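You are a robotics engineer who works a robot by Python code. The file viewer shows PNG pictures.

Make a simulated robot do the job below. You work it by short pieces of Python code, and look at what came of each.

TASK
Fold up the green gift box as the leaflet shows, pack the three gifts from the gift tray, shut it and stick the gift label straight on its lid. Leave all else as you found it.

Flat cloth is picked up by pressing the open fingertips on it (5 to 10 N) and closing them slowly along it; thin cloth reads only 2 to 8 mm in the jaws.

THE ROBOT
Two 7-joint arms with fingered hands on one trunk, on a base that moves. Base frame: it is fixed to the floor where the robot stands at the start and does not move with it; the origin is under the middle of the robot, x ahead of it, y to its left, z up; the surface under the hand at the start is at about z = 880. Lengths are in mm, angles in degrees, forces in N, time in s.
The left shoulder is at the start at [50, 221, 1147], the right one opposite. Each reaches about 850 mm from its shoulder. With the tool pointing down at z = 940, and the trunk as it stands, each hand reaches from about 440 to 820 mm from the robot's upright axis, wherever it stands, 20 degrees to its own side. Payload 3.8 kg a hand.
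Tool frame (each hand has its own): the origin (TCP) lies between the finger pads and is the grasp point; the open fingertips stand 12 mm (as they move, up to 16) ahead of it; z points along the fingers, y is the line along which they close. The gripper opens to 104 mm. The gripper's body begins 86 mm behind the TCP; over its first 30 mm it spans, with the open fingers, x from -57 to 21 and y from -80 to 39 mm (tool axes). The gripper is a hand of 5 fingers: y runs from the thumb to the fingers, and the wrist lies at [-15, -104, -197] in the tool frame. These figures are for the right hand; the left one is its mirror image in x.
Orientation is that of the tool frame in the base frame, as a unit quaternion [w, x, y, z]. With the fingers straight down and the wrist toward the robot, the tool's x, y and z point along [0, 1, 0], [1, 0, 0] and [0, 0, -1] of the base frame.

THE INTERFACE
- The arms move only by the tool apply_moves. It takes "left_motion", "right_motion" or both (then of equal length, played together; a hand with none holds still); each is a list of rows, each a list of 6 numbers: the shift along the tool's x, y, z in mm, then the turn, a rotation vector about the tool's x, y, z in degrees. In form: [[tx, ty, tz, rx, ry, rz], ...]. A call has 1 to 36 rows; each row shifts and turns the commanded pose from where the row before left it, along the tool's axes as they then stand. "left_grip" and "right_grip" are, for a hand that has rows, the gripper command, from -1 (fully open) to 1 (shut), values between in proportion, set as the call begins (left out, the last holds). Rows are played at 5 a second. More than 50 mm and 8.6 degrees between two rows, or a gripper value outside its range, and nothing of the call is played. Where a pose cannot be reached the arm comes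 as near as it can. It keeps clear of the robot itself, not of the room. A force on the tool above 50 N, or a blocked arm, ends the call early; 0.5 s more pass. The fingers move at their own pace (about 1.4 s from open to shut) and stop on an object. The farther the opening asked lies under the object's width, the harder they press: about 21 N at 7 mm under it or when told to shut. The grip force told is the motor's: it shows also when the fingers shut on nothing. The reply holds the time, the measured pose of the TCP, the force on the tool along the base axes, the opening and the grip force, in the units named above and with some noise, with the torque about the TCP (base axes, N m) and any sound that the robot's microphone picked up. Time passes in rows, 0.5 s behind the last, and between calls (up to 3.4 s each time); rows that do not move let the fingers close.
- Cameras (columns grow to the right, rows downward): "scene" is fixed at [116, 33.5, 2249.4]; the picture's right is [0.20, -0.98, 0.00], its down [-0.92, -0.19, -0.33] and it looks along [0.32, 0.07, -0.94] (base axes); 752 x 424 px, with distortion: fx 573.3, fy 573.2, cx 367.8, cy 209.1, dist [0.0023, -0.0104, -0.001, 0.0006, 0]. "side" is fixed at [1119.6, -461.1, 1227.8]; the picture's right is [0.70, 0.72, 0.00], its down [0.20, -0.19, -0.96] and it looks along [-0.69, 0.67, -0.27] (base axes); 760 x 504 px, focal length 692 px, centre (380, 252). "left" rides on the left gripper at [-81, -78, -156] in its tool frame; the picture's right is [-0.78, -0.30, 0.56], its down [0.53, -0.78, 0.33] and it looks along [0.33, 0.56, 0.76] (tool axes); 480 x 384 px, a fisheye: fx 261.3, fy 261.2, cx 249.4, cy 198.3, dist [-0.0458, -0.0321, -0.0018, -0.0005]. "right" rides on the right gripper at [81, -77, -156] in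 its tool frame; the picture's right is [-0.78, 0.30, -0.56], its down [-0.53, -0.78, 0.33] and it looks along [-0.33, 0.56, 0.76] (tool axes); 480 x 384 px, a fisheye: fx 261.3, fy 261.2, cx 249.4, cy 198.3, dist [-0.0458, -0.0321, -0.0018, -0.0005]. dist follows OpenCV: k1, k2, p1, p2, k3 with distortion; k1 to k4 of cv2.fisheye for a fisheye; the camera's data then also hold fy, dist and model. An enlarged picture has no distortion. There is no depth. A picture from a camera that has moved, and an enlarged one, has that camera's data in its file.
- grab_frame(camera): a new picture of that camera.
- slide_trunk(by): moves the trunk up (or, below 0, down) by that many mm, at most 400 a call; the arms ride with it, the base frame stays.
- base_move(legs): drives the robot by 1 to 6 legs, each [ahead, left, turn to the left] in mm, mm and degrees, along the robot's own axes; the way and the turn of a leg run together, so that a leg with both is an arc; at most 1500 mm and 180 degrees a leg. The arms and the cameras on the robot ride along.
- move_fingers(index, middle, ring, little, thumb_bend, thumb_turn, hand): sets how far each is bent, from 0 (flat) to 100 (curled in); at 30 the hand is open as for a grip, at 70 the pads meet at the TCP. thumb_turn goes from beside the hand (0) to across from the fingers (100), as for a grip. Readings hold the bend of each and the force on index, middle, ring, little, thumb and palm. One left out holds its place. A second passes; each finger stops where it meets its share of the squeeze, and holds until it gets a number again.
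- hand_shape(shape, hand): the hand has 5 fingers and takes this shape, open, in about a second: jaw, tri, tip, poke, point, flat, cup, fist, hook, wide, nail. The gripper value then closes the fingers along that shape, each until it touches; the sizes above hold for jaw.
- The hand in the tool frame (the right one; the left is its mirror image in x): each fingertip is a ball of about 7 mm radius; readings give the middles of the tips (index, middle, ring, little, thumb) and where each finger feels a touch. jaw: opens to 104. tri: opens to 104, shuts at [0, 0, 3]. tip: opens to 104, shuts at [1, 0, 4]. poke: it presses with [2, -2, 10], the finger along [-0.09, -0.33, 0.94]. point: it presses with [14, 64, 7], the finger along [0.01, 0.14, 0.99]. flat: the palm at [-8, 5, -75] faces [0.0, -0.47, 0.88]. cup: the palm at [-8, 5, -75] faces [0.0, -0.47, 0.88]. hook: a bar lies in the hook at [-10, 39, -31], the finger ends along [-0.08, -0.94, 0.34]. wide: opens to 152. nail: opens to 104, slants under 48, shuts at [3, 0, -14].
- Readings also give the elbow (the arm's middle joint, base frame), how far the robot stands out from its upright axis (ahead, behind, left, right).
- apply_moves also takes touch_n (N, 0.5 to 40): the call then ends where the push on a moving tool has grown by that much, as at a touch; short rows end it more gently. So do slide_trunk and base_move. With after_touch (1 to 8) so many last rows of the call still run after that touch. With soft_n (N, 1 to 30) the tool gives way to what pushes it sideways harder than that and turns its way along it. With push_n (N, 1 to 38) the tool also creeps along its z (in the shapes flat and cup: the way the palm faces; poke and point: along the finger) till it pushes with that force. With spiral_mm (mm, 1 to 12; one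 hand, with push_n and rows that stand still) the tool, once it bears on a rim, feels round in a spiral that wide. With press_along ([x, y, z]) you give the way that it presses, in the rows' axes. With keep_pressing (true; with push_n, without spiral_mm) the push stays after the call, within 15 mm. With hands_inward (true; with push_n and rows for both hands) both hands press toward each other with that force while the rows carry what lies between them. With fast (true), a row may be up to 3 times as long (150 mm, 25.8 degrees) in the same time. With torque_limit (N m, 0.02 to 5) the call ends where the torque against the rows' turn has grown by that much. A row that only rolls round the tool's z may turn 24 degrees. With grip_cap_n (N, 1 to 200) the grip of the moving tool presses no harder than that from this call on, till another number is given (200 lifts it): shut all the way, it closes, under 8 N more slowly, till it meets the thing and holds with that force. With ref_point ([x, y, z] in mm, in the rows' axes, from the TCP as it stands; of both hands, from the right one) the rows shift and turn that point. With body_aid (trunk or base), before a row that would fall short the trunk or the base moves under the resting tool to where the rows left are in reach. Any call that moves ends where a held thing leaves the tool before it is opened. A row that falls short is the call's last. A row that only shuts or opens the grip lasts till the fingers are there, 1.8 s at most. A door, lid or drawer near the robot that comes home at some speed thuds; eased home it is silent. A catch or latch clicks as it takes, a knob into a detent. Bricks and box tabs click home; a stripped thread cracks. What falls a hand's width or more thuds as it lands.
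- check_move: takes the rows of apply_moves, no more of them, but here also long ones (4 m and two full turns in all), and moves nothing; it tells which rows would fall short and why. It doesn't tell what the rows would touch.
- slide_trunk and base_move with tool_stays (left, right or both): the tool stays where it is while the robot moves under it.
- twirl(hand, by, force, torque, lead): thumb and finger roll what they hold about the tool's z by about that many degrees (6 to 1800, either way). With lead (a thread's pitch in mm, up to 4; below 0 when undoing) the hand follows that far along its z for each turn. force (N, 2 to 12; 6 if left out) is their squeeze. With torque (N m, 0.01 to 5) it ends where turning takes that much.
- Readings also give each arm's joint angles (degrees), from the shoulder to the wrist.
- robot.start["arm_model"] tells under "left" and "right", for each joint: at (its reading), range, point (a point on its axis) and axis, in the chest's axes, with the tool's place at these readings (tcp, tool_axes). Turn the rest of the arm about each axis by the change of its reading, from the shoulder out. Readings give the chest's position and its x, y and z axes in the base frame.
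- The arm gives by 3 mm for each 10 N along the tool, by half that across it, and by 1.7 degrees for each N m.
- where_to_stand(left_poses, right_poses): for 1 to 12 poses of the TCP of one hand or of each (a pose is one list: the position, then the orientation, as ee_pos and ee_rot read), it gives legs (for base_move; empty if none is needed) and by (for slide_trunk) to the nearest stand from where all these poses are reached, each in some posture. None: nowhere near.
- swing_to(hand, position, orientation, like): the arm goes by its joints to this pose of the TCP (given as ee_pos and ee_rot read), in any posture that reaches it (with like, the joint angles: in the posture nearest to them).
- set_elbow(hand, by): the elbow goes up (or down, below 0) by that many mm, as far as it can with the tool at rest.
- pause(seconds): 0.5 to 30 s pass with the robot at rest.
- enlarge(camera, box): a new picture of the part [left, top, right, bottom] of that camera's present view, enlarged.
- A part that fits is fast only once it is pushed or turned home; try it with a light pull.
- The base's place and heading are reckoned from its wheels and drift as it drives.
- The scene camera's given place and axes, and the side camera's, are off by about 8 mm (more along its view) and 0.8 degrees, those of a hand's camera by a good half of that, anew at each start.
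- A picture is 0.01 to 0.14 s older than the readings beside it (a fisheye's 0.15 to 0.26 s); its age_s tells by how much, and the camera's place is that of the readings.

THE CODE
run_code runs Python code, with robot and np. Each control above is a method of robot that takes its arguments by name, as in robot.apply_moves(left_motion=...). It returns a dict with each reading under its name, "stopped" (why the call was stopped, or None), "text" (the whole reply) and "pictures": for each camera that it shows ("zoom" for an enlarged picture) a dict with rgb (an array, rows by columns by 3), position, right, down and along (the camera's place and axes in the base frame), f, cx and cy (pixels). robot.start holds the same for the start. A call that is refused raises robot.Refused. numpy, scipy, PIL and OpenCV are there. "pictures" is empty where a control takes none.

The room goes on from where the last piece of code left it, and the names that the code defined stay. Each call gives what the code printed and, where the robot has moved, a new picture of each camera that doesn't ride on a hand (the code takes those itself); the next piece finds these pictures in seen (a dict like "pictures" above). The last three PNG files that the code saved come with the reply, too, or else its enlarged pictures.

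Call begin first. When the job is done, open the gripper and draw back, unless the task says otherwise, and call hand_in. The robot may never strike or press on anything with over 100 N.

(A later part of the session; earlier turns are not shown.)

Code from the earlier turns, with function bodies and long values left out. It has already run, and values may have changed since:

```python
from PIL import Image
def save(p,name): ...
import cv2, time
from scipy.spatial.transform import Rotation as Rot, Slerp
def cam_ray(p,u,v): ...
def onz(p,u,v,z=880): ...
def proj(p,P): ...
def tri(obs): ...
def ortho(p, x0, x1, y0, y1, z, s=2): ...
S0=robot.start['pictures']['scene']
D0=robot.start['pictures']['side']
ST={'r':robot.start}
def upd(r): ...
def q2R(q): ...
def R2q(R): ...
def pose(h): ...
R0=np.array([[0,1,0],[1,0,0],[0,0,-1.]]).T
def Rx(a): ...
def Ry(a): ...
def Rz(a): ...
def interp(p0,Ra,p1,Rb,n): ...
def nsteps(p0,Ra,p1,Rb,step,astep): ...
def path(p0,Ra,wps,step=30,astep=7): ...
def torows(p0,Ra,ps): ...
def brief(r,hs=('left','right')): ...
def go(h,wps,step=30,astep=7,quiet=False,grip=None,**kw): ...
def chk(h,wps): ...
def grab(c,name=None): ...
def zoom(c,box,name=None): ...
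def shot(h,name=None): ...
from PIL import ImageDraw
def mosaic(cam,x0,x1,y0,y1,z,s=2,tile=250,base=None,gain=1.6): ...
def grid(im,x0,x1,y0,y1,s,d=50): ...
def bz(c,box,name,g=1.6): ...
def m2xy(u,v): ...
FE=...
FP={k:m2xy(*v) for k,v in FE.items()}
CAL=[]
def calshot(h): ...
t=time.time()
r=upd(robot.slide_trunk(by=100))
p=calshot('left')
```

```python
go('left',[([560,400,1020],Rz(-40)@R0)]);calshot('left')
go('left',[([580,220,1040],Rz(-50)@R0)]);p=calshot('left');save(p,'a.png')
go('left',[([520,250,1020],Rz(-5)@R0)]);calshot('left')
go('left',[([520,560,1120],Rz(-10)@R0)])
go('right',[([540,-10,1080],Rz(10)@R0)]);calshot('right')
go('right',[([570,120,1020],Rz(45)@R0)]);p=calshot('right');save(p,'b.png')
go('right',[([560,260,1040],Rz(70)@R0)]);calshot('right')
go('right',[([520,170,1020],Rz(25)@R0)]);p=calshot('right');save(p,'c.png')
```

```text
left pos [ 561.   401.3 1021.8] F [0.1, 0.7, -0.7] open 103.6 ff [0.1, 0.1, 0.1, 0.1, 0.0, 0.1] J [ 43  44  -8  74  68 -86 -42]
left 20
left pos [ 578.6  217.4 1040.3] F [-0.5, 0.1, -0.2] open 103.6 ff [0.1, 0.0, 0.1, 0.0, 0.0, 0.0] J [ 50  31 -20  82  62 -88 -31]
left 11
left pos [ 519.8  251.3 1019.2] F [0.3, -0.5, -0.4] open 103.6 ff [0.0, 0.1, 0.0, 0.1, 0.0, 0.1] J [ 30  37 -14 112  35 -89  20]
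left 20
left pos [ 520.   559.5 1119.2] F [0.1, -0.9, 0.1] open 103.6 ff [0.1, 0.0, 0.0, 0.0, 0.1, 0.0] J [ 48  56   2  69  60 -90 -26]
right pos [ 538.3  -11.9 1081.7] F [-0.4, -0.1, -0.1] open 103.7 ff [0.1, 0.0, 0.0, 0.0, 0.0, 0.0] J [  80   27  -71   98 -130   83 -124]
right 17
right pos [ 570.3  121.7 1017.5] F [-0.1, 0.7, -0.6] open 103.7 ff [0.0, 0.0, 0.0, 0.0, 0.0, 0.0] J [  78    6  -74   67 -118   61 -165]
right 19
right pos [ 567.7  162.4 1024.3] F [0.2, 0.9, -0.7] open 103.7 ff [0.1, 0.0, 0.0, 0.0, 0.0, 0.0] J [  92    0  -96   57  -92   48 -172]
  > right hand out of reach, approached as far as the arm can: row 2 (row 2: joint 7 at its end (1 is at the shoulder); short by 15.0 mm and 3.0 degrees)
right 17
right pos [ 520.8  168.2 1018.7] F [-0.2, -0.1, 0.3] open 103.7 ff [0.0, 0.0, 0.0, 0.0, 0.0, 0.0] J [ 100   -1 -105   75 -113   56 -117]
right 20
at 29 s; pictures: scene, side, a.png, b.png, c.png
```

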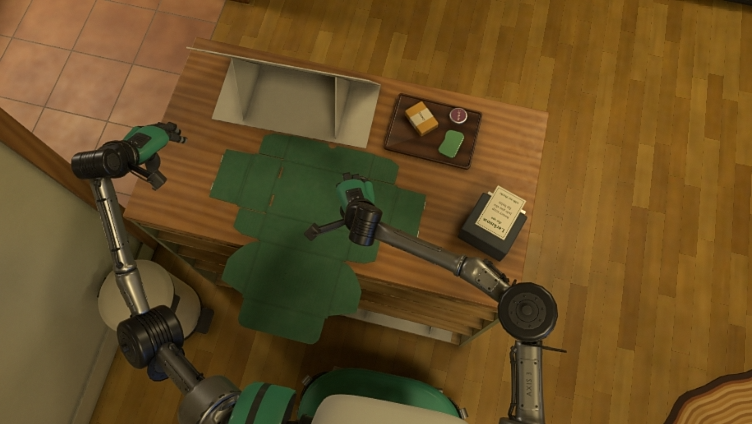

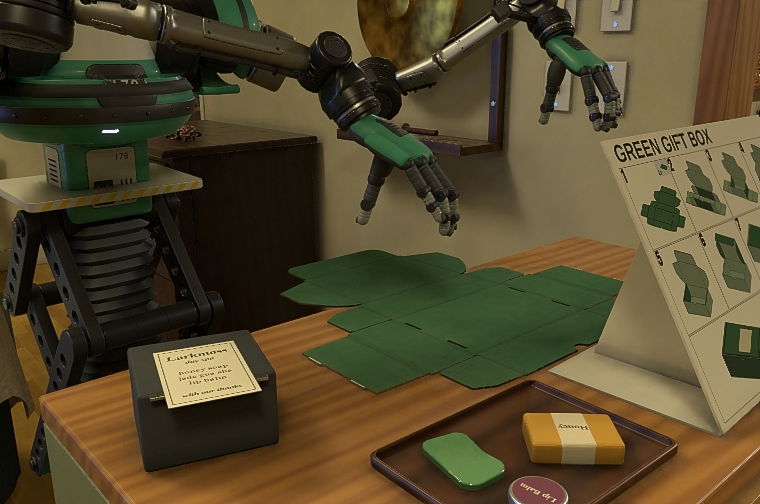

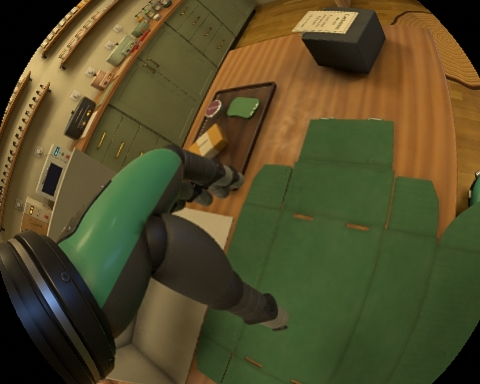

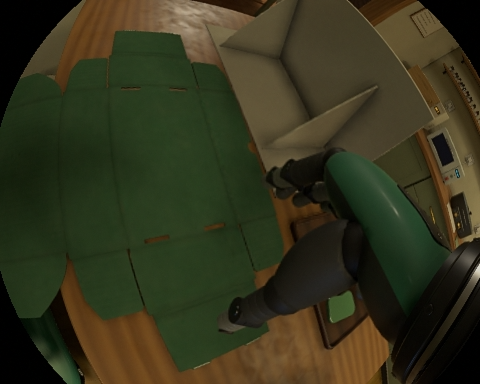

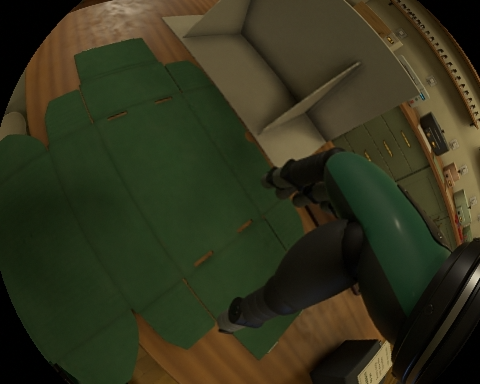

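```python
def green(im):
    im=im.astype(np.float32)+1
    g=(im[...,1]-im[...,0])/(im[...,1]+im[...,0]+12)
    return np.clip((g+0.05)/0.22,0,1).astype(np.float32)
def patch(Z,P,h,s=3): return ortho(Z,P[0]-h,P[0]+h,P[1]-h,P[1]+h,P[2],s)
OBS=[]
for ci,c in enumerate(CAL):
    row=[]
    for k,Z in c['z'].items():
        P=FP[k]; hh=20 if k.startswith(('slot','tab')) else 13
        T=green(patch(CAL[0]['z'][k],P,hh)); I=green(patch(Z,P,hh+(28 if c['cam']=='side' else 18)))
        m=cv2.matchTemplate(I,T,cv2.TM_CCOEFF_NORMED); _,mx,_,loc=cv2.minMaxLoc(m)
        c0=(m.shape[0]-1)/2
        d=np.array([-(loc[1]-c0)/3,-(loc[0]-c0)/3,0])
        if mx>0.8: OBS.append((ci,k,P+d,mx))
        row.append(f"{k}:{d[0]:.0f},{d[1]:.0f}({mx:.2f})")
    print(c['cam'],' '.join(row))
```

```text
scene tabL1:-0,-0(1.00) tabL2:-0,-0(1.00) tabR1:-0,-0(1.00) tabR2:-0,-0(1.00) slotL1:-0,-0(1.00) slotL2:-0,-0(1.00) slotR1:-0,-0(1.00) slotR2:-0,-0(1.00) notch:-0,-0(1.00) cL1:-0,-0(1.00) cL2:-0,-0(1.00) cR1:-0,-0(1.00) cR2:-16,8(1.00) gapL1:-0,-0(1.00) gapL2:-0,-0(1.00) gapR1:-0,-0(1.00) gapR2:-0,-0(1.00) earL2:-0,-0(1.00) earR2:12,-14(1.00) earR1:-0,-0(1.00) earL1:-0,-0(1.00)
side tabL1:-21,10(0.97) tabL2:-11,11(0.99) tabR1:-12,7(0.99) tabR2:-11,7(0.99) slotL1:-10,8(0.95) slotL2:-11,9(0.95) slotR1:-11,7(0.96) slotR2:-11,8(0.98) notch:-11,6(0.99) cL1:-28,12(0.93) cL2:-11,11(1.00) cR1:-12,6(1.00) cR2:-11,8(1.00) gapL1:-10,8(0.95) gapL2:-10,10(0.98) gapR1:14,-2(1.00) gapR2:-22,-6(1.00) earL2:-11,11(1.00) earR2:-11,8(1.00) earR1:-11,6(0.99) earL1:-28,-28(0.29)
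left tabL1:-4,1(1.00) tabL2:-3,2(1.00) slotL1:-4,2(0.98) slotL2:-4,3(0.98) slotR1:-5,2(0.96) notch:-5,1(1.00) cL1:-4,1(1.00) cL2:-3,2(1.00) gapL1:-4,2(0.99) gapL2:-3,3(0.99) gapR1:-6,1(0.98) earL2:-3,3(1.00) earR1:-6,0(0.99) earL1:-5,1(1.00)
left tabL1:-16,3(0.96) tabL2:-4,3(1.00) tabR1:-8,-0(1.00) tabR2:-9,1(0.99) slotL1:-5,2(0.98) slotL2:-5,3(0.98) slotR1:-7,1(0.98) slotR2:-7,2(0.98) notch:-7,1(1.00) cL1:-5,3(0.80) cR1:-8,-0(1.00) cR2:-8,1(0.99) gapL1:-5,2(0.85) gapL2:-4,4(0.99) gapR1:-8,1(0.99) gapR2:-17,-13(1.00) earL2:-4,4(1.00) earR2:-8,2(1.00) earR1:-8,1(1.00) earL1:-2,-8(0.97)
left tabR1:-10,3(1.00) tabR2:-10,4(1.00) slotR1:-9,3(0.98) slotR2:-8,3(0.99) notch:-13,-10(0.55) cR1:-10,3(1.00) cR2:-9,4(1.00) gapR1:-10,3(0.99) gapR2:-18,-11(1.00) earR2:13,-11(1.00) earR1:-11,3(1.00)
left tabL1:-18,2(0.88) tabL2:-3,2(0.99) tabR1:-6,3(1.00) tabR2:-6,4(1.00) slotL1:-18,-4(0.31) slotL2:18,-16(0.28) slotR1:-5,4(0.98) slotR2:-5,5(0.98) notch:-5,3(1.00) cL1:-4,5(0.36) cL2:-2,2(1.00) cR1:-6,3(1.00) gapL1:-6,-8(0.41) gapL2:-3,4(0.99) gapR1:-6,4(0.99) gapR2:-15,-8(1.00) earL2:-3,4(1.00) earR2:-6,5(1.00) earR1:-6,3(1.00) earL1:4,-17(0.77)
right tabL1:2,9(0.99) tabR1:-1,3(0.99) tabR2:-2,3(1.00) slotL1:1,7(0.96) slotL2:-0,7(0.96) slotR1:-0,5(0.98) slotR2:-1,5(0.99) notch:2,6(1.00) cL1:2,9(0.99) cR1:-0,3(1.00) cR2:-2,3(1.00) gapL1:1,8(0.99) gapR1:0,4(0.99) gapR2:-13,-10(1.00) earR2:2,-9(1.00) earR1:1,4(1.00) earL1:3,9(0.99)
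right tabL1:4,16(0.99) tabL2:1,15(0.99) tabR1:-18,6(0.96) slotL1:2,11(0.98) slotL2:1,10(0.98) slotR1:0,6(0.98) slotR2:-1,6(0.99) notch:4,8(0.99) cL1:4,16(1.00) cL2:1,14(0.99) cR1:-1,4(0.99) gapL1:4,14(0.99) gapL2:0,12(0.99) gapR1:0,5(0.99) gapR2:-11,-17(1.00) earL2:-1,11(0.99) earR2:-2,6(1.00) earR1:1,5(0.96) earL1:6,14(1.00)
right tabL1:2,14(1.00) tabL2:-1,13(1.00) slotL1:0,9(0.98) slotL2:-1,9(0.98) slotR1:-1,6(0.99) slotR2:-2,6(0.99) notch:-9,9(0.95) cL1:2,14(1.00) cL2:-1,13(1.00) gapL1:2,11(0.99) gapL2:-1,10(0.99) gapR1:-3,-18(0.58) gapR2:-15,-0(1.00) earL2:-2,10(1.00) earR2:11,-8(1.00) earR1:-11,-12(0.78) earL1:3,12(1.00)
right tabL1:4,9(1.00) tabL2:2,7(0.99) tabR1:-18,0(0.70) tabR2:-0,1(1.00) slotL1:3,5(0.98) slotL2:1,5(0.98) slotR1:2,2(0.98) slotR2:0,3(0.98) notch:5,3(0.99) cL1:5,9(1.00) cL2:2,7(0.99) cR1:18,-17(0.38) gapL1:4,7(0.99) gapL2:1,6(1.00) gapR1:-18,2(0.48) gapR2:17,8(0.60) earL2:0,5(1.00) earR2:14,-12(1.00) earR1:3,1(0.99) earL1:6,7(1.00)
at 29 s; pictures: none, as the robot has not moved
```

```python
from scipy.optimize import least_squares
good=['tabL1','tabL2','tabR1','tabR2','slotL1','slotL2','slotR1','slotR2','notch','cL2','cR1','earL2','earR1','cL1','gapL2']
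O=[]
for ci,c in enumerate(CAL):
    oo=[o for o in OBS if o[0]==ci and o[1] in good and o[3]>0.94]
    med=np.median([o[2]-FP[o[1]] for o in oo],0)
    for o in oo:
        if np.linalg.norm(o[2]-FP[o[1]]-med)<(8 if c['cam']!='side' else 4):
            d=o[2]-c['p']['position']; O.append((ci,good.index(o[1]),d/np.linalg.norm(d)))
cams=['scene','side','left','right']
def camR(p): 
    U,_,Vt=np.linalg.svd(np.array([p['right'],p['down'],p['along']]).T); return U@Vt
def res(x):
    C=x[:24].reshape(4,6);Pn=x[24:24+3*len(good)].reshape(-1,3);E=x[24+3*len(good):].reshape(-1,6)
    out=[]
    for ci,k,d in O:
        c=CAL[ci];j=cams.index(c['cam']);Rc=camR(c['p']); e=E[ci]
        o=c['p']['position']+Rc@(C[j,:3]+e[:3]); dd=Rc@Rot.from_rotvec(np.radians(C[j,3:]+e[3:])).as_matrix()@Rc.T@d
        out+=list(np.cross(Pn[k]-o,dd)/0.4)
    for j in range(4):
        out+=list(C[j,:3]/(8 if j<2 else 4))+list(C[j,3:]/(0.7 if j<2 else 0.4))
    for ci,c in enumerate(CAL):
        out+=list(E[ci,:3]/(0.01 if ci<2 else 0.4))+list(E[ci,3:]/(0.001 if ci<2 else 0.12))
    out+=list((Pn[:,2]-Pn[:,2].mean())/0.3)
    return np.array(out)
x0=np.r_[np.zeros(24),np.array([FP[k] for k in good]).ravel(),np.zeros(6*len(CAL))]
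sol=least_squares(res,x0,loss='soft_l1')
CC=dict(zip(cams,sol.x[:24].reshape(4,6)));PN=dict(zip(good,sol.x[24:24+3*len(good)].reshape(-1,3)))
with np.printoptions(precision=2):
    print(CC);print(sol.x[24+3*len(good):].reshape(-1,6))
for k in good: print(k,PN[k],PN[k]-FP[k])
print(np.sqrt(np.mean(res(sol.x)[:3*len(O)]**2))*0.4)
```

```text
{'scene': array([-2.2 , -1.38,  4.43, -0.25, -0.19,  0.35]), 'side': array([ 2.15, -4.19, -0.48, -0.24, -0.03, -0.01]), 'left': array([ 0.9 ,  0.24, -1.44, -0.18, -0.4 ,  0.04]), 'right': array([-2.19, -2.09,  0.03, -0.68, -0.51, -0.01])}
[[-0.   -0.    0.   -0.   -0.    0.  ]
 [ 0.   -0.   -0.   -0.   -0.   -0.  ]
 [-0.12  0.06 -0.24  0.02 -0.01  0.07]
 [ 0.14 -0.12  0.89 -0.02  0.02 -0.04]
 [-0.23  0.09 -0.13 -0.   -0.16 -0.02]
 [ 0.22 -0.03 -0.05 -0.01  0.07 -0.  ]
 [-0.11  0.15  0.22 -0.05 -0.02 -0.06]
 [ 0.01  0.16  0.03 -0.03 -0.03 -0.01]
 [ 0.2  -0.33  0.08  0.01  0.17  0.05]
 [-0.1  -0.06 -0.49  0.04 -0.12  0.02]]
tabL1 [638.8 534.  886.1] [-5.2  3.5  2.1]
tabL2 [560.2 537.5 886.1] [-4.8  4.   2.1]
tabR1 [614.5  -2.4 886.1] [-8.5  6.1  2.1]
tabR2 [536.2   1.1 886.1] [-7.8  6.6  2.1]
slotL1 [631.4 374.9 886.1] [-6.1  4.2  2.1]
slotL2 [553.2 378.9 886.1] [-5.5  4.6  2.1]
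slotR1 [621.6 156.8 886.1] [-7.4  5.3  2.1]
slotR2 [543.2 160.4 886.1] [-6.8  5.7  2.1]
notch [727.3 261.6 886. ] [-7.7  4.1  2. ]
cL2 [531.  536.6 886. ] [-4.5  4.1  2. ]
cR1 [642.9  -1.5 886.1] [-8.6  6.   2.1]
earL2 [466.4 455.4 886. ] [-4.6  4.9  2. ]
earR1 [708.2  79.9 886. ] [-8.8  5.4  2. ]
cL1 [667.  530.2 886.1] [-5.5  3.2  2.1]
gapL2 [520.7 460.1 885.9] [-4.8  4.6  1.9]
0.4287614591974759
at 29 s; pictures: none, as the robot has not moved
```

```python
DRIFT={'T':np.eye(3),'t':np.zeros(3)}
def fix(p,c):
    p=dict(p)
    base=RAW[c] if c in RAW and c in ('scene','side') else None
    Rc=camR(p)
    p['position']=np.array(p['position'],float)+Rc@CC[c][:3]
    Rn=Rc@Rot.from_rotvec(np.radians(CC[c][3:])).as_matrix()
    if c in('scene','side'):
        p['position']=DRIFT['T']@p['position']+DRIFT['t']; Rn=DRIFT['T']@Rn
    p['right'],p['down'],p['along']=Rn.T
    return p
RAW={}
Zt=robot.enlarge(camera='right',box=[20,20,120,100])['pictures']['zoom']; Pt=robot.grab_frame(camera='right')['pictures']['right']
print({k:v for k,v in Zt.items() if k!='rgb'});print({k:v for k,v in Pt.items() if k!='rgb'})
go('right',[([600,0,1030],Rz(-45)@R0)])
ims=[]
for s in ['jaw','nail','poke','point','flat','hook']:
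    r=upd(robot.hand_shape(shape=s,hand='right')); print(s,r['right_bend'],r['right_fingertips'],r['right_opening'])
    uv=proj(D0,pose('right')[0]+np.array([-20,20,70]))
    z=robot.enlarge(camera='side',box=[int(max(0,uv[0]-170)),int(max(0,uv[1]-130)),int(uv[0]+170),int(uv[1]+130)])['pictures']['zoom']
    ims.append(np.clip(z['rgb'][:,100:660]*1.7,0,255).astype(np.uint8))
Image.fromarray(np.vstack([np.hstack(ims[:3]),np.hstack(ims[3:])])).save('a.png')
```

```text
{'position': array([ 417.9,  207.2, 1173.9]), 'right': array([ 0.6, -0.6,  0.6]), 'down': array([-0.5, -0.8, -0.3]), 'along': array([ 0.6, -0.1, -0.8]), 'f': 282.9, 'cx': 606.5, 'cy': 606.5, 'age_s': 0.254}
{'position': array([ 417.9,  207.2, 1173.9]), 'right': array([ 0.6, -0.6,  0.6]), 'down': array([-0.5, -0.8, -0.3]), 'along': array([ 0.6, -0.1, -0.8]), 'f': 261.3, 'cx': 249.4, 'cy': 198.3, 'fy': 261.2, 'dist': array([-0., -0., -0., -0.]), 'model': 'fisheye', 'age_s': 0.254}
right pos [ 598.1   -0.  1028.7] F [0.2, -0.1, 0.0] open 103.8 ff [0.0, 0.1, 0.0, 0.0, 0.0, 0.0] J [ 101   -1 -110   59 -108   87  -74]
jaw [30.0, 30.0, 30.0, 30.0, 30.0, 97.0] [[4.9, 58.1, 3.3], [-10.6, 59.3, 3.7], [-28.0, 59.0, 0.5], [-43.2, 57.5, -19.5], [0.2, -59.0, 2.5]] 103.8
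nail [31.0, 90.0, 93.0, 92.0, 33.0, 97.0] [[-0.1, 57.8, 1.5], [-8.8, -4.4, -42.9], [-24.9, -7.0, -51.8], [-36.1, -9.0, -55.1], [0.2, -59.0, 2.5]] 97.9
poke [65.0, 91.0, 93.0, 92.0, 100.0, 96.0] [[1.2, 8.2, 4.4], [-9.4, -2.5, -43.2], [-24.9, -7.0, -51.8], [-38.5, -7.9, -55.0], [10.8, 0.6, -38.9]] 0.0
point [25.0, 97.0, 97.0, 96.0, 100.0, 59.0] [[15.0, 68.3, -2.5], [-9.1, -8.6, -51.4], [-24.9, -11.5, -58.4], [-38.6, -11.2, -61.2], [18.2, 33.1, -26.0]] 0.0
flat [4.0, 3.0, 5.0, 11.0, 33.0, 17.0] [[12.0, 93.3, -20.5], [-11.3, 102.3, -16.3], [-32.0, 92.1, -17.8], [-55.1, 69.3, -30.0], [41.4, 55.6, -47.4]] 96.3
hook [56.0, 50.0, 53.0, 63.0, 77.0, 12.0] [[7.3, 36.2, -14.7], [-10.0, 39.5, -8.7], [-27.1, 35.1, -13.2], [-48.1, 25.2, -29.5], [48.8, 49.1, -42.2]] 40.1
at 39 s; pictures: scene, side, a.png
```

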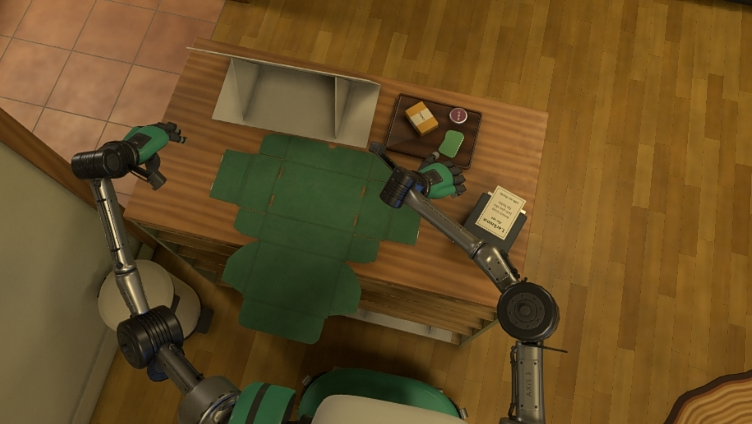

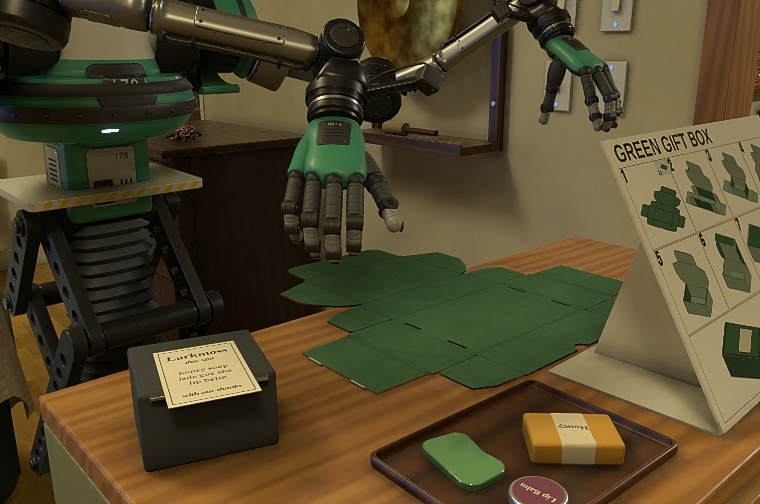

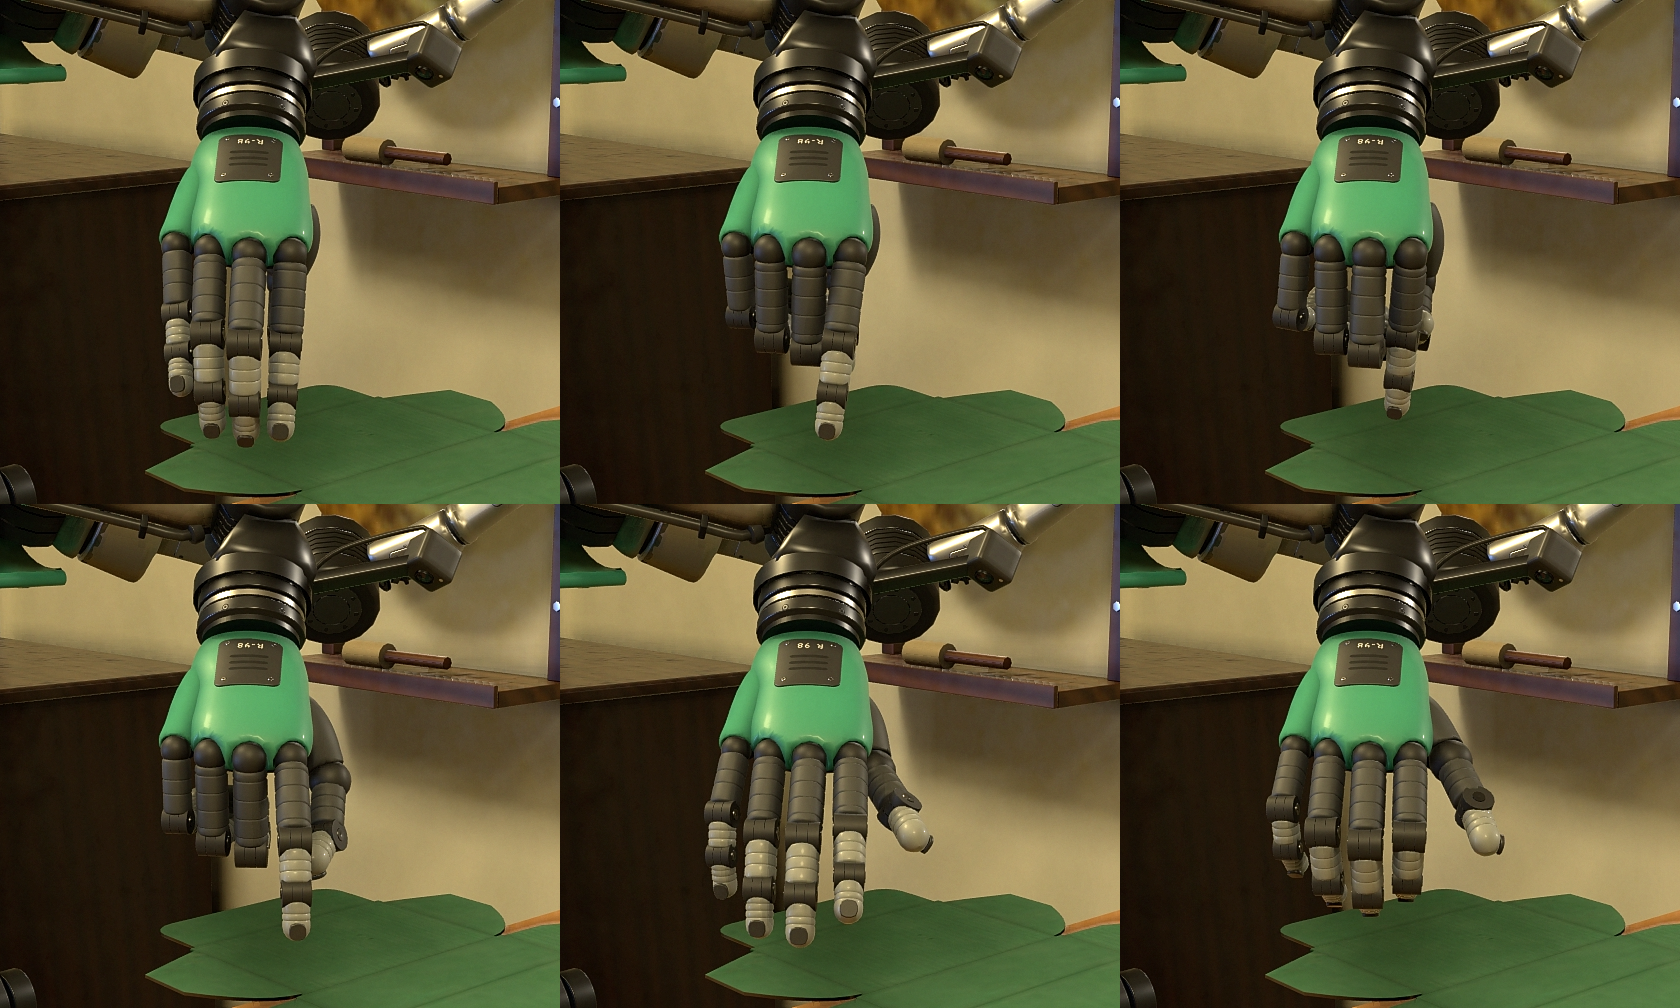

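```python
def grab(c,name=None):
    p=fix(robot.grab_frame(camera=c)['pictures'][c],c)
    if name: save(p,name)
    return p
def zoom(c,box,name=None):
    p=fix(robot.enlarge(camera=c,box=[int(b) for b in box])['pictures']['zoom'],c)
    if name: save(p,name)
    return p
SC=fix(S0,'scene');SD=fix(D0,'side')
go('right',[([620,-30,1030],Rz(46)@R0)])
def profile(h='right',s=3):
    p,R=pose(h); uv=proj(SD,p+R@np.array([0,-10,-70]))
    z=zoom('side',[max(0,uv[0]-150),max(0,uv[1]-125),uv[0]+150,uv[1]+115])
    yy,zz=np.meshgrid(np.arange(-130,120,1/s),np.arange(-200,30,1/s))
    P=p+yy[...,None]*R[:,1]+zz[...,None]*R[:,2]
    q=proj(z,P).astype(np.float32); im=np.clip(cv2.remap(z['rgb'].astype(np.uint8),q[...,0],q[...,1],cv2.INTER_CUBIC)*1.9,0,255).astype(np.uint8)
    I=Image.fromarray(im);D=ImageDraw.Draw(I)
    for y in range(-120,120,20):
        for zz_ in range(-200,30,20):
            u,v=(y+130)*s,(zz_+200)*s; D.ellipse([u-1,v-1,u+1,v+1],fill=(255,0,0) if y==0 or zz_==0 else (255,255,0))
    for t in ST['r'][h+'_fingertips']:
        u,v=(t[1]+130)*s,(t[2]+200)*s; D.ellipse([u-7*s,v-7*s,u+7*s,v+7*s],outline=(0,255,255))
    return np.array(I)
ims=[]
for s in ['flat','point','poke','jaw']:
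    r=upd(robot.hand_shape(shape=s,hand='right')); ims.append(profile())
Image.fromarray(np.vstack([np.hstack(ims[:2]),np.hstack(ims[2:])])).save('a.png')
ims=[]
def grip(h,g,n=1,**kw):
    return upd(robot.apply_moves(**{h+'_motion':[[0]*6]*n,h+'_grip':g},**kw))
r=grip('right',1); print(r['right_bend'],r['right_fingertips'],r['right_opening']); ims.append(profile())
r=upd(robot.hand_shape(shape='nail',hand='right'))
for g in (0.0,0.5,0.9):
    r=grip('right',g); print(g,r['right_bend'],r['right_fingertips'],r['right_opening']); ims.append(profile())
Image.fromarray(np.vstack([np.hstack(ims[:2]),np.hstack(ims[2:])])).save('b.png')
```

```text
right pos [ 617.8  -28.1 1031.7] F [-0.6, 0.3, 0.2] open 40.1 ff [0.0, 0.0, 0.1, 0.0, 0.1, 0.0] J [  96   25  -99   72  -89   47 -172]
  > right hand out of reach, approached as far as the arm can: row 13 (row 13: joint 7 at its end (1 is at the shoulder); short by 2.0 mm and 6.0 degrees)
[70.0, 71.0, 71.0, 71.0, 71.0, 100.0] [[5.5, 2.7, 3.4], [-10.9, 2.7, 3.2], [-27.7, 4.4, -0.3], [-43.7, 6.4, -12.3], [-0.5, -5.3, 1.8]] 0.0
0.0 [56.0, 93.0, 95.0, 96.0, 38.0, 100.0] [[0.1, 32.4, -11.1], [-8.3, -2.8, -47.3], [-24.5, -7.4, -54.6], [-35.9, -8.3, -61.9], [-0.3, -35.2, -11.8]] 52.7
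0.5 [71.0, 93.0, 95.0, 96.0, 50.0, 100.0] [[2.3, 20.1, -14.1], [-8.8, -3.5, -47.4], [-24.5, -7.4, -54.6], [-37.1, -7.5, -62.0], [2.5, -21.1, -15.0]] 25.9
0.9 [74.0, 93.0, 95.0, 96.0, 50.0, 100.0] [[3.5, 9.9, -13.9], [-8.8, -3.5, -47.4], [-24.5, -7.4, -54.6], [-35.7, -7.6, -61.9], [3.3, -11.1, -14.7]] 6.4
at 57 s; pictures: scene, side, a.png, b.png
```

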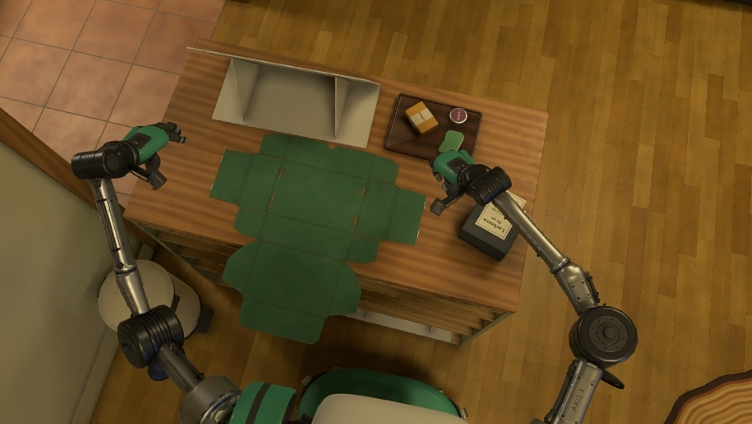

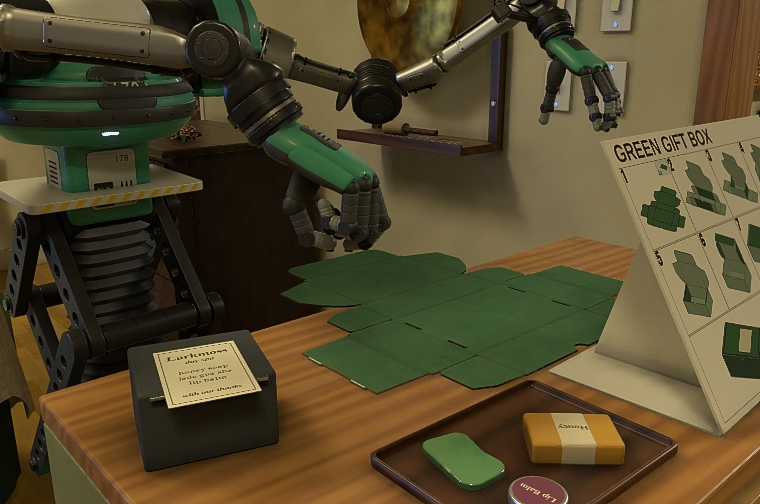

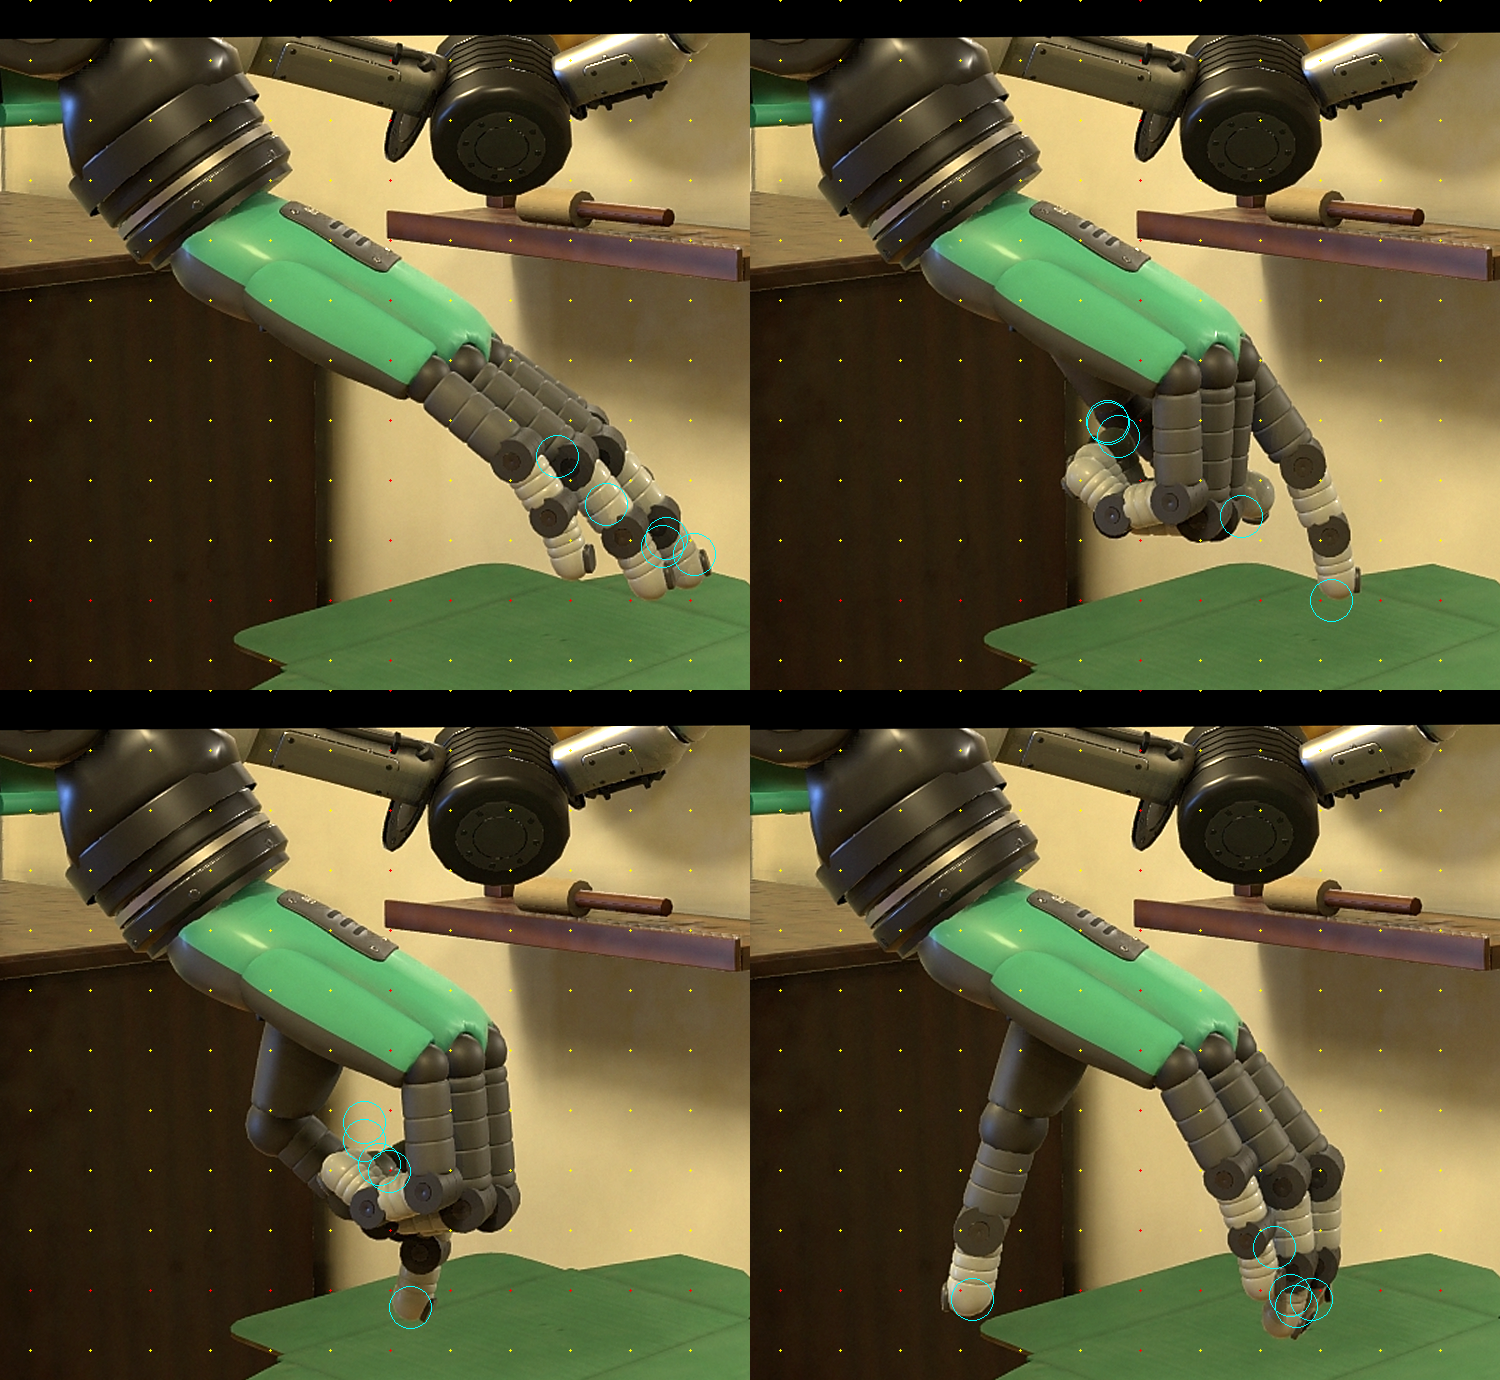

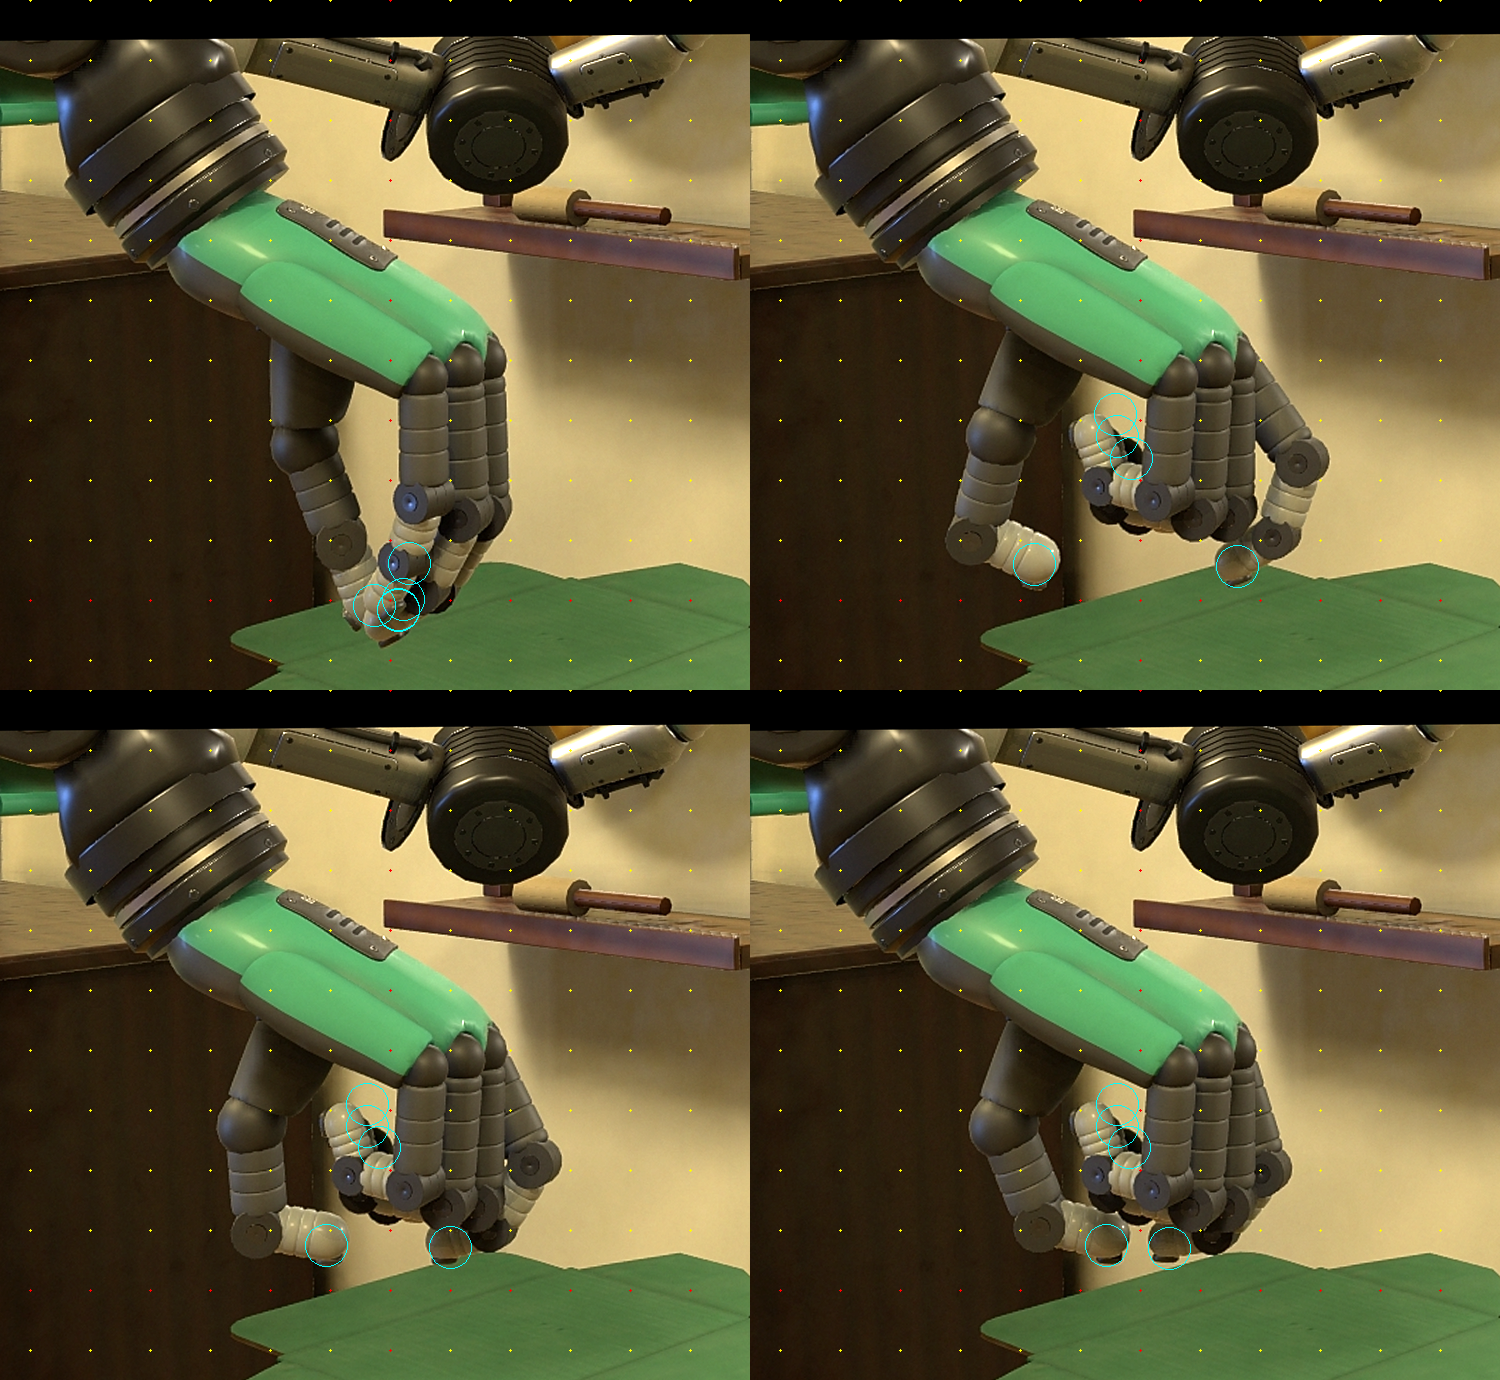

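```python
r=upd(robot.hand_shape(shape='jaw',hand='right'))
go('right',[([520,-150,1120],Rz(10)@R0)],grip=-1)
print(ST['r']['stands out'])
bz('scene',[60,220,480,424],'a.png',1.8)
for n,(u,v,z) in dict(binR=(212,320,20),binbodyR=(200,315,0),binlidR=(176,300,400),baseL=(302,380,250),baseR=(467,415,250),baseF=(380,368,250),wall1=(88,422,0),wall2=(142,262,0),tableleg=(458,345,0)).items(): print(n,onz(SC,u,v,z))
go('left',[([450,430,1150],Rz(-10)@Ry(25)@R0)])
p=grab('left','b.png')
```

```text
right pos [ 521.5 -150.2 1120.6] F [0.4, 0.0, -0.8] open 101.4 ff [0.0, 0.0, 0.0, 0.0, 0.1, 0.1] J [ 113   53 -102  110 -106   65 -127]
[599.0, 323.0, 640.0, 509.0]
binR [308.3 699.4  20. ]
binbodyR [319.4 756.9   0. ]
binlidR [314.6 718.9 400. ]
baseL [156.4 278.9 250. ]
baseR [ 156.2 -276.9  250. ]
baseF [246.   30.7 250. ]
wall1 [-140.6 1048.9    0. ]
wall2 [ 477.3 1048.1    0. ]
tableleg [ 404.5 -246.5    0. ]
left pos [ 450.4  430.  1153.6] F [0.6, -0.4, 1.1] open 103.6 ff [0.0, 0.0, 0.0, 0.1, 0.0, 0.1] J [  61   61  -24   87   69 -113    0]
at 62 s; pictures: scene, side, a.png, b.png
```

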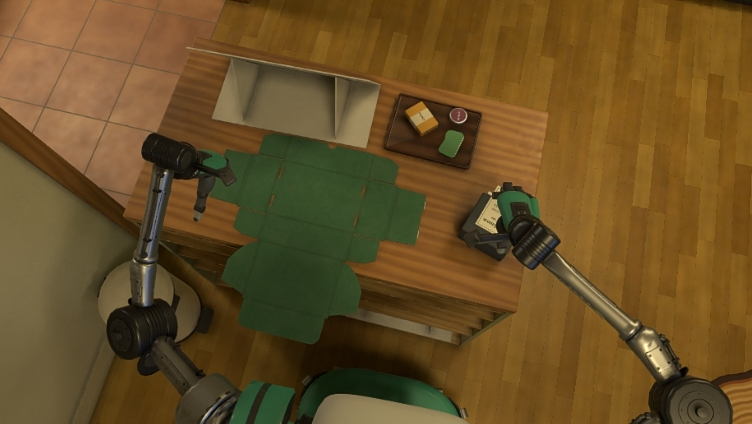

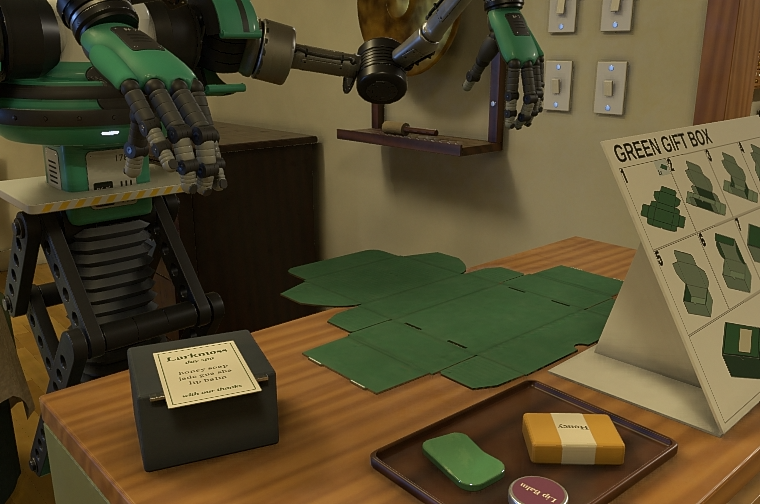

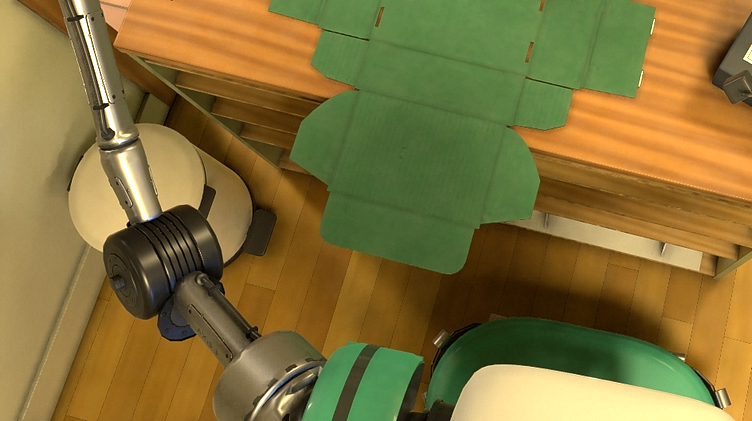

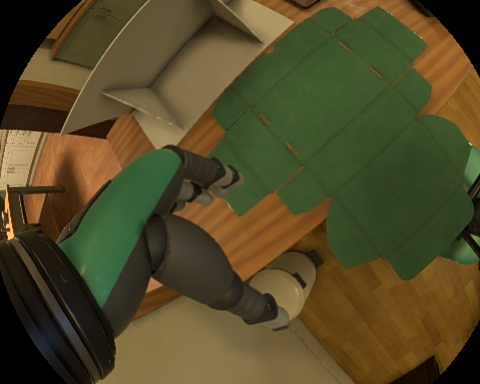

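```python
AM=robot.start['arm_model']
def chest(r=None):
    r=r or ST['r']; return np.array(r['chest position'],float),np.array(r['chest axes'],float).T
def fk(h,q,ch=None):
    m=AM[h];R=np.eye(3);t=np.zeros(3);pts=[];axs=[]
    for i in range(7):
        a=np.array(m['axis'][i]);a/=np.linalg.norm(a);p=np.array(m['point'][i])
        pts.append(R@p+t);axs.append(R@a)
        Ri=Rot.from_rotvec(a*np.radians(q[i]-m['at'][i])).as_matrix()
        t=R@(p-Ri@p)+t;R=R@Ri
    cp,cR=ch or chest()
    U,_,Vt=np.linalg.svd(np.array(m['tool_axes']).T)
    return cp+cR@(R@np.array(m['tcp'])+t),cR@R@U@Vt,[cp+cR@p for p in pts],[cR@a for a in axs]
def ik(h,p,R,q0=None,ch=None,it=60):
    q=np.array(ST['r'][h+'_joint angles'] if q0 is None else q0,float);rg=np.array(AM[h]['range']);mid=rg.mean(1);hw=(rg[:,1]-rg[:,0])/2
    for k in range(it):
        pp,RR,pts,axs=fk(h,q,ch)
        e=np.r_[(p-pp)/200,Rot.from_matrix(R@RR.T).as_rotvec()]
        J=np.array([np.r_[np.cross(a,pp-o)/200,a] for o,a in zip(pts,axs)]).T
        Ji=J.T@np.linalg.inv(J@J.T+1e-3*np.eye(6))
        u=(q-mid)/hw; g=-0.15*u**5 if k<it-8 else 0*u
        dq=Ji@e+(np.eye(7)-Ji@J)@g
        dq*=min(1,0.3/max(np.abs(dq).max(),1e-9))
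        q=np.clip(q+np.degrees(dq),rg[:,0]+1,rg[:,1]-1)
    pp,RR,pts,axs=fk(h,q,ch)
    return q,np.linalg.norm(p-pp),np.degrees(np.linalg.norm(Rot.from_matrix(R@RR.T).as_rotvec())),pts[3]
for h in('left','right'): print(fk(h,ST['r'][h+'_joint angles'])[0],pose(h)[0])
go('left',[([480,380,1150],Rz(-20)@R0)],quiet=True)
r=upd(robot.base_move(legs=[[0,200,0]])); print(r['text'])
```

```text
[ 449.8  430.6 1152.5] [ 450.4  430.  1153.6]
[ 520.  -150.5 1119.8] [ 521.8 -150.  1120.3]
time: 64.7
left_ee_pos: [480.0, 575.4, 1150.5]
left_ee_rot: [0.0, 0.82, 0.573, 0.003]
left_ft_force: [0.4, -0.4, -0.3]
left_wrist_torque: [0.03, 0.02, -0.03]
left_opening: 103.6
left_finger_force: 0.1
left_shape: jaw
left_bend: [30.0, 30.0, 30.0, 30.0, 30.0, 97.0]
left_finger forces: [0.1, 0.1, 0.0, 0.0, 0.0, 0.0]
left_fingertips: [[-5.8, 58.3, 3.1], [10.7, 58.9, 3.2], [28.0, 59.7, -1.0], [42.5, 57.1, -18.3], [0.9, -59.4, 2.5]]
left_joint angles: [38.7, 72.9, -11.4, 104.0, 82.1, -80.7, -0.9]
left_elbow: [101.6, 695.3, 1195.4]
right_ee_pos: [521.2, 43.7, 1119.7]
right_ee_rot: [0.001, 0.644, 0.765, 0.001]
right_ft_force: [-0.2, 0.0, 1.0]
right_wrist_torque: [0.02, 0.02, 0.0]
right_opening: 101.4
right_finger_force: 0.1
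right_shape: jaw
right_bend: [30.0, 30.0, 30.0, 30.0, 30.0, 97.0]
right_finger forces: [0.0, 0.1, 0.1, 0.0, 0.0, 0.1]
right_fingertips: [[5.9, 59.6, 2.9], [-12.5, 58.8, 3.1], [-27.6, 60.4, 0.5], [-43.4, 57.5, -19.2], [0.3, -59.5, 2.3]]
right_joint angles: [112.7, 53.3, -102.6, 110.4, -106.3, 64.6, -127.4]
right_elbow: [210.3, -242.5, 1313.1]
trunk travel left (down, up): [-325.0, 131.0]
robot x, y, heading: [-3.6, 195.5, -0.1]
stands out: [600.0, 323.0, 566.0, 512.0]
chest position: [-16.1, 194.4, 1255.0]
chest axes: [[0.9989, -0.0023, -0.0469], [0.0024, 1.0, 0.0024], [0.0469, -0.0025, 0.9989]]
at 65 s; pictures: scene, side
```

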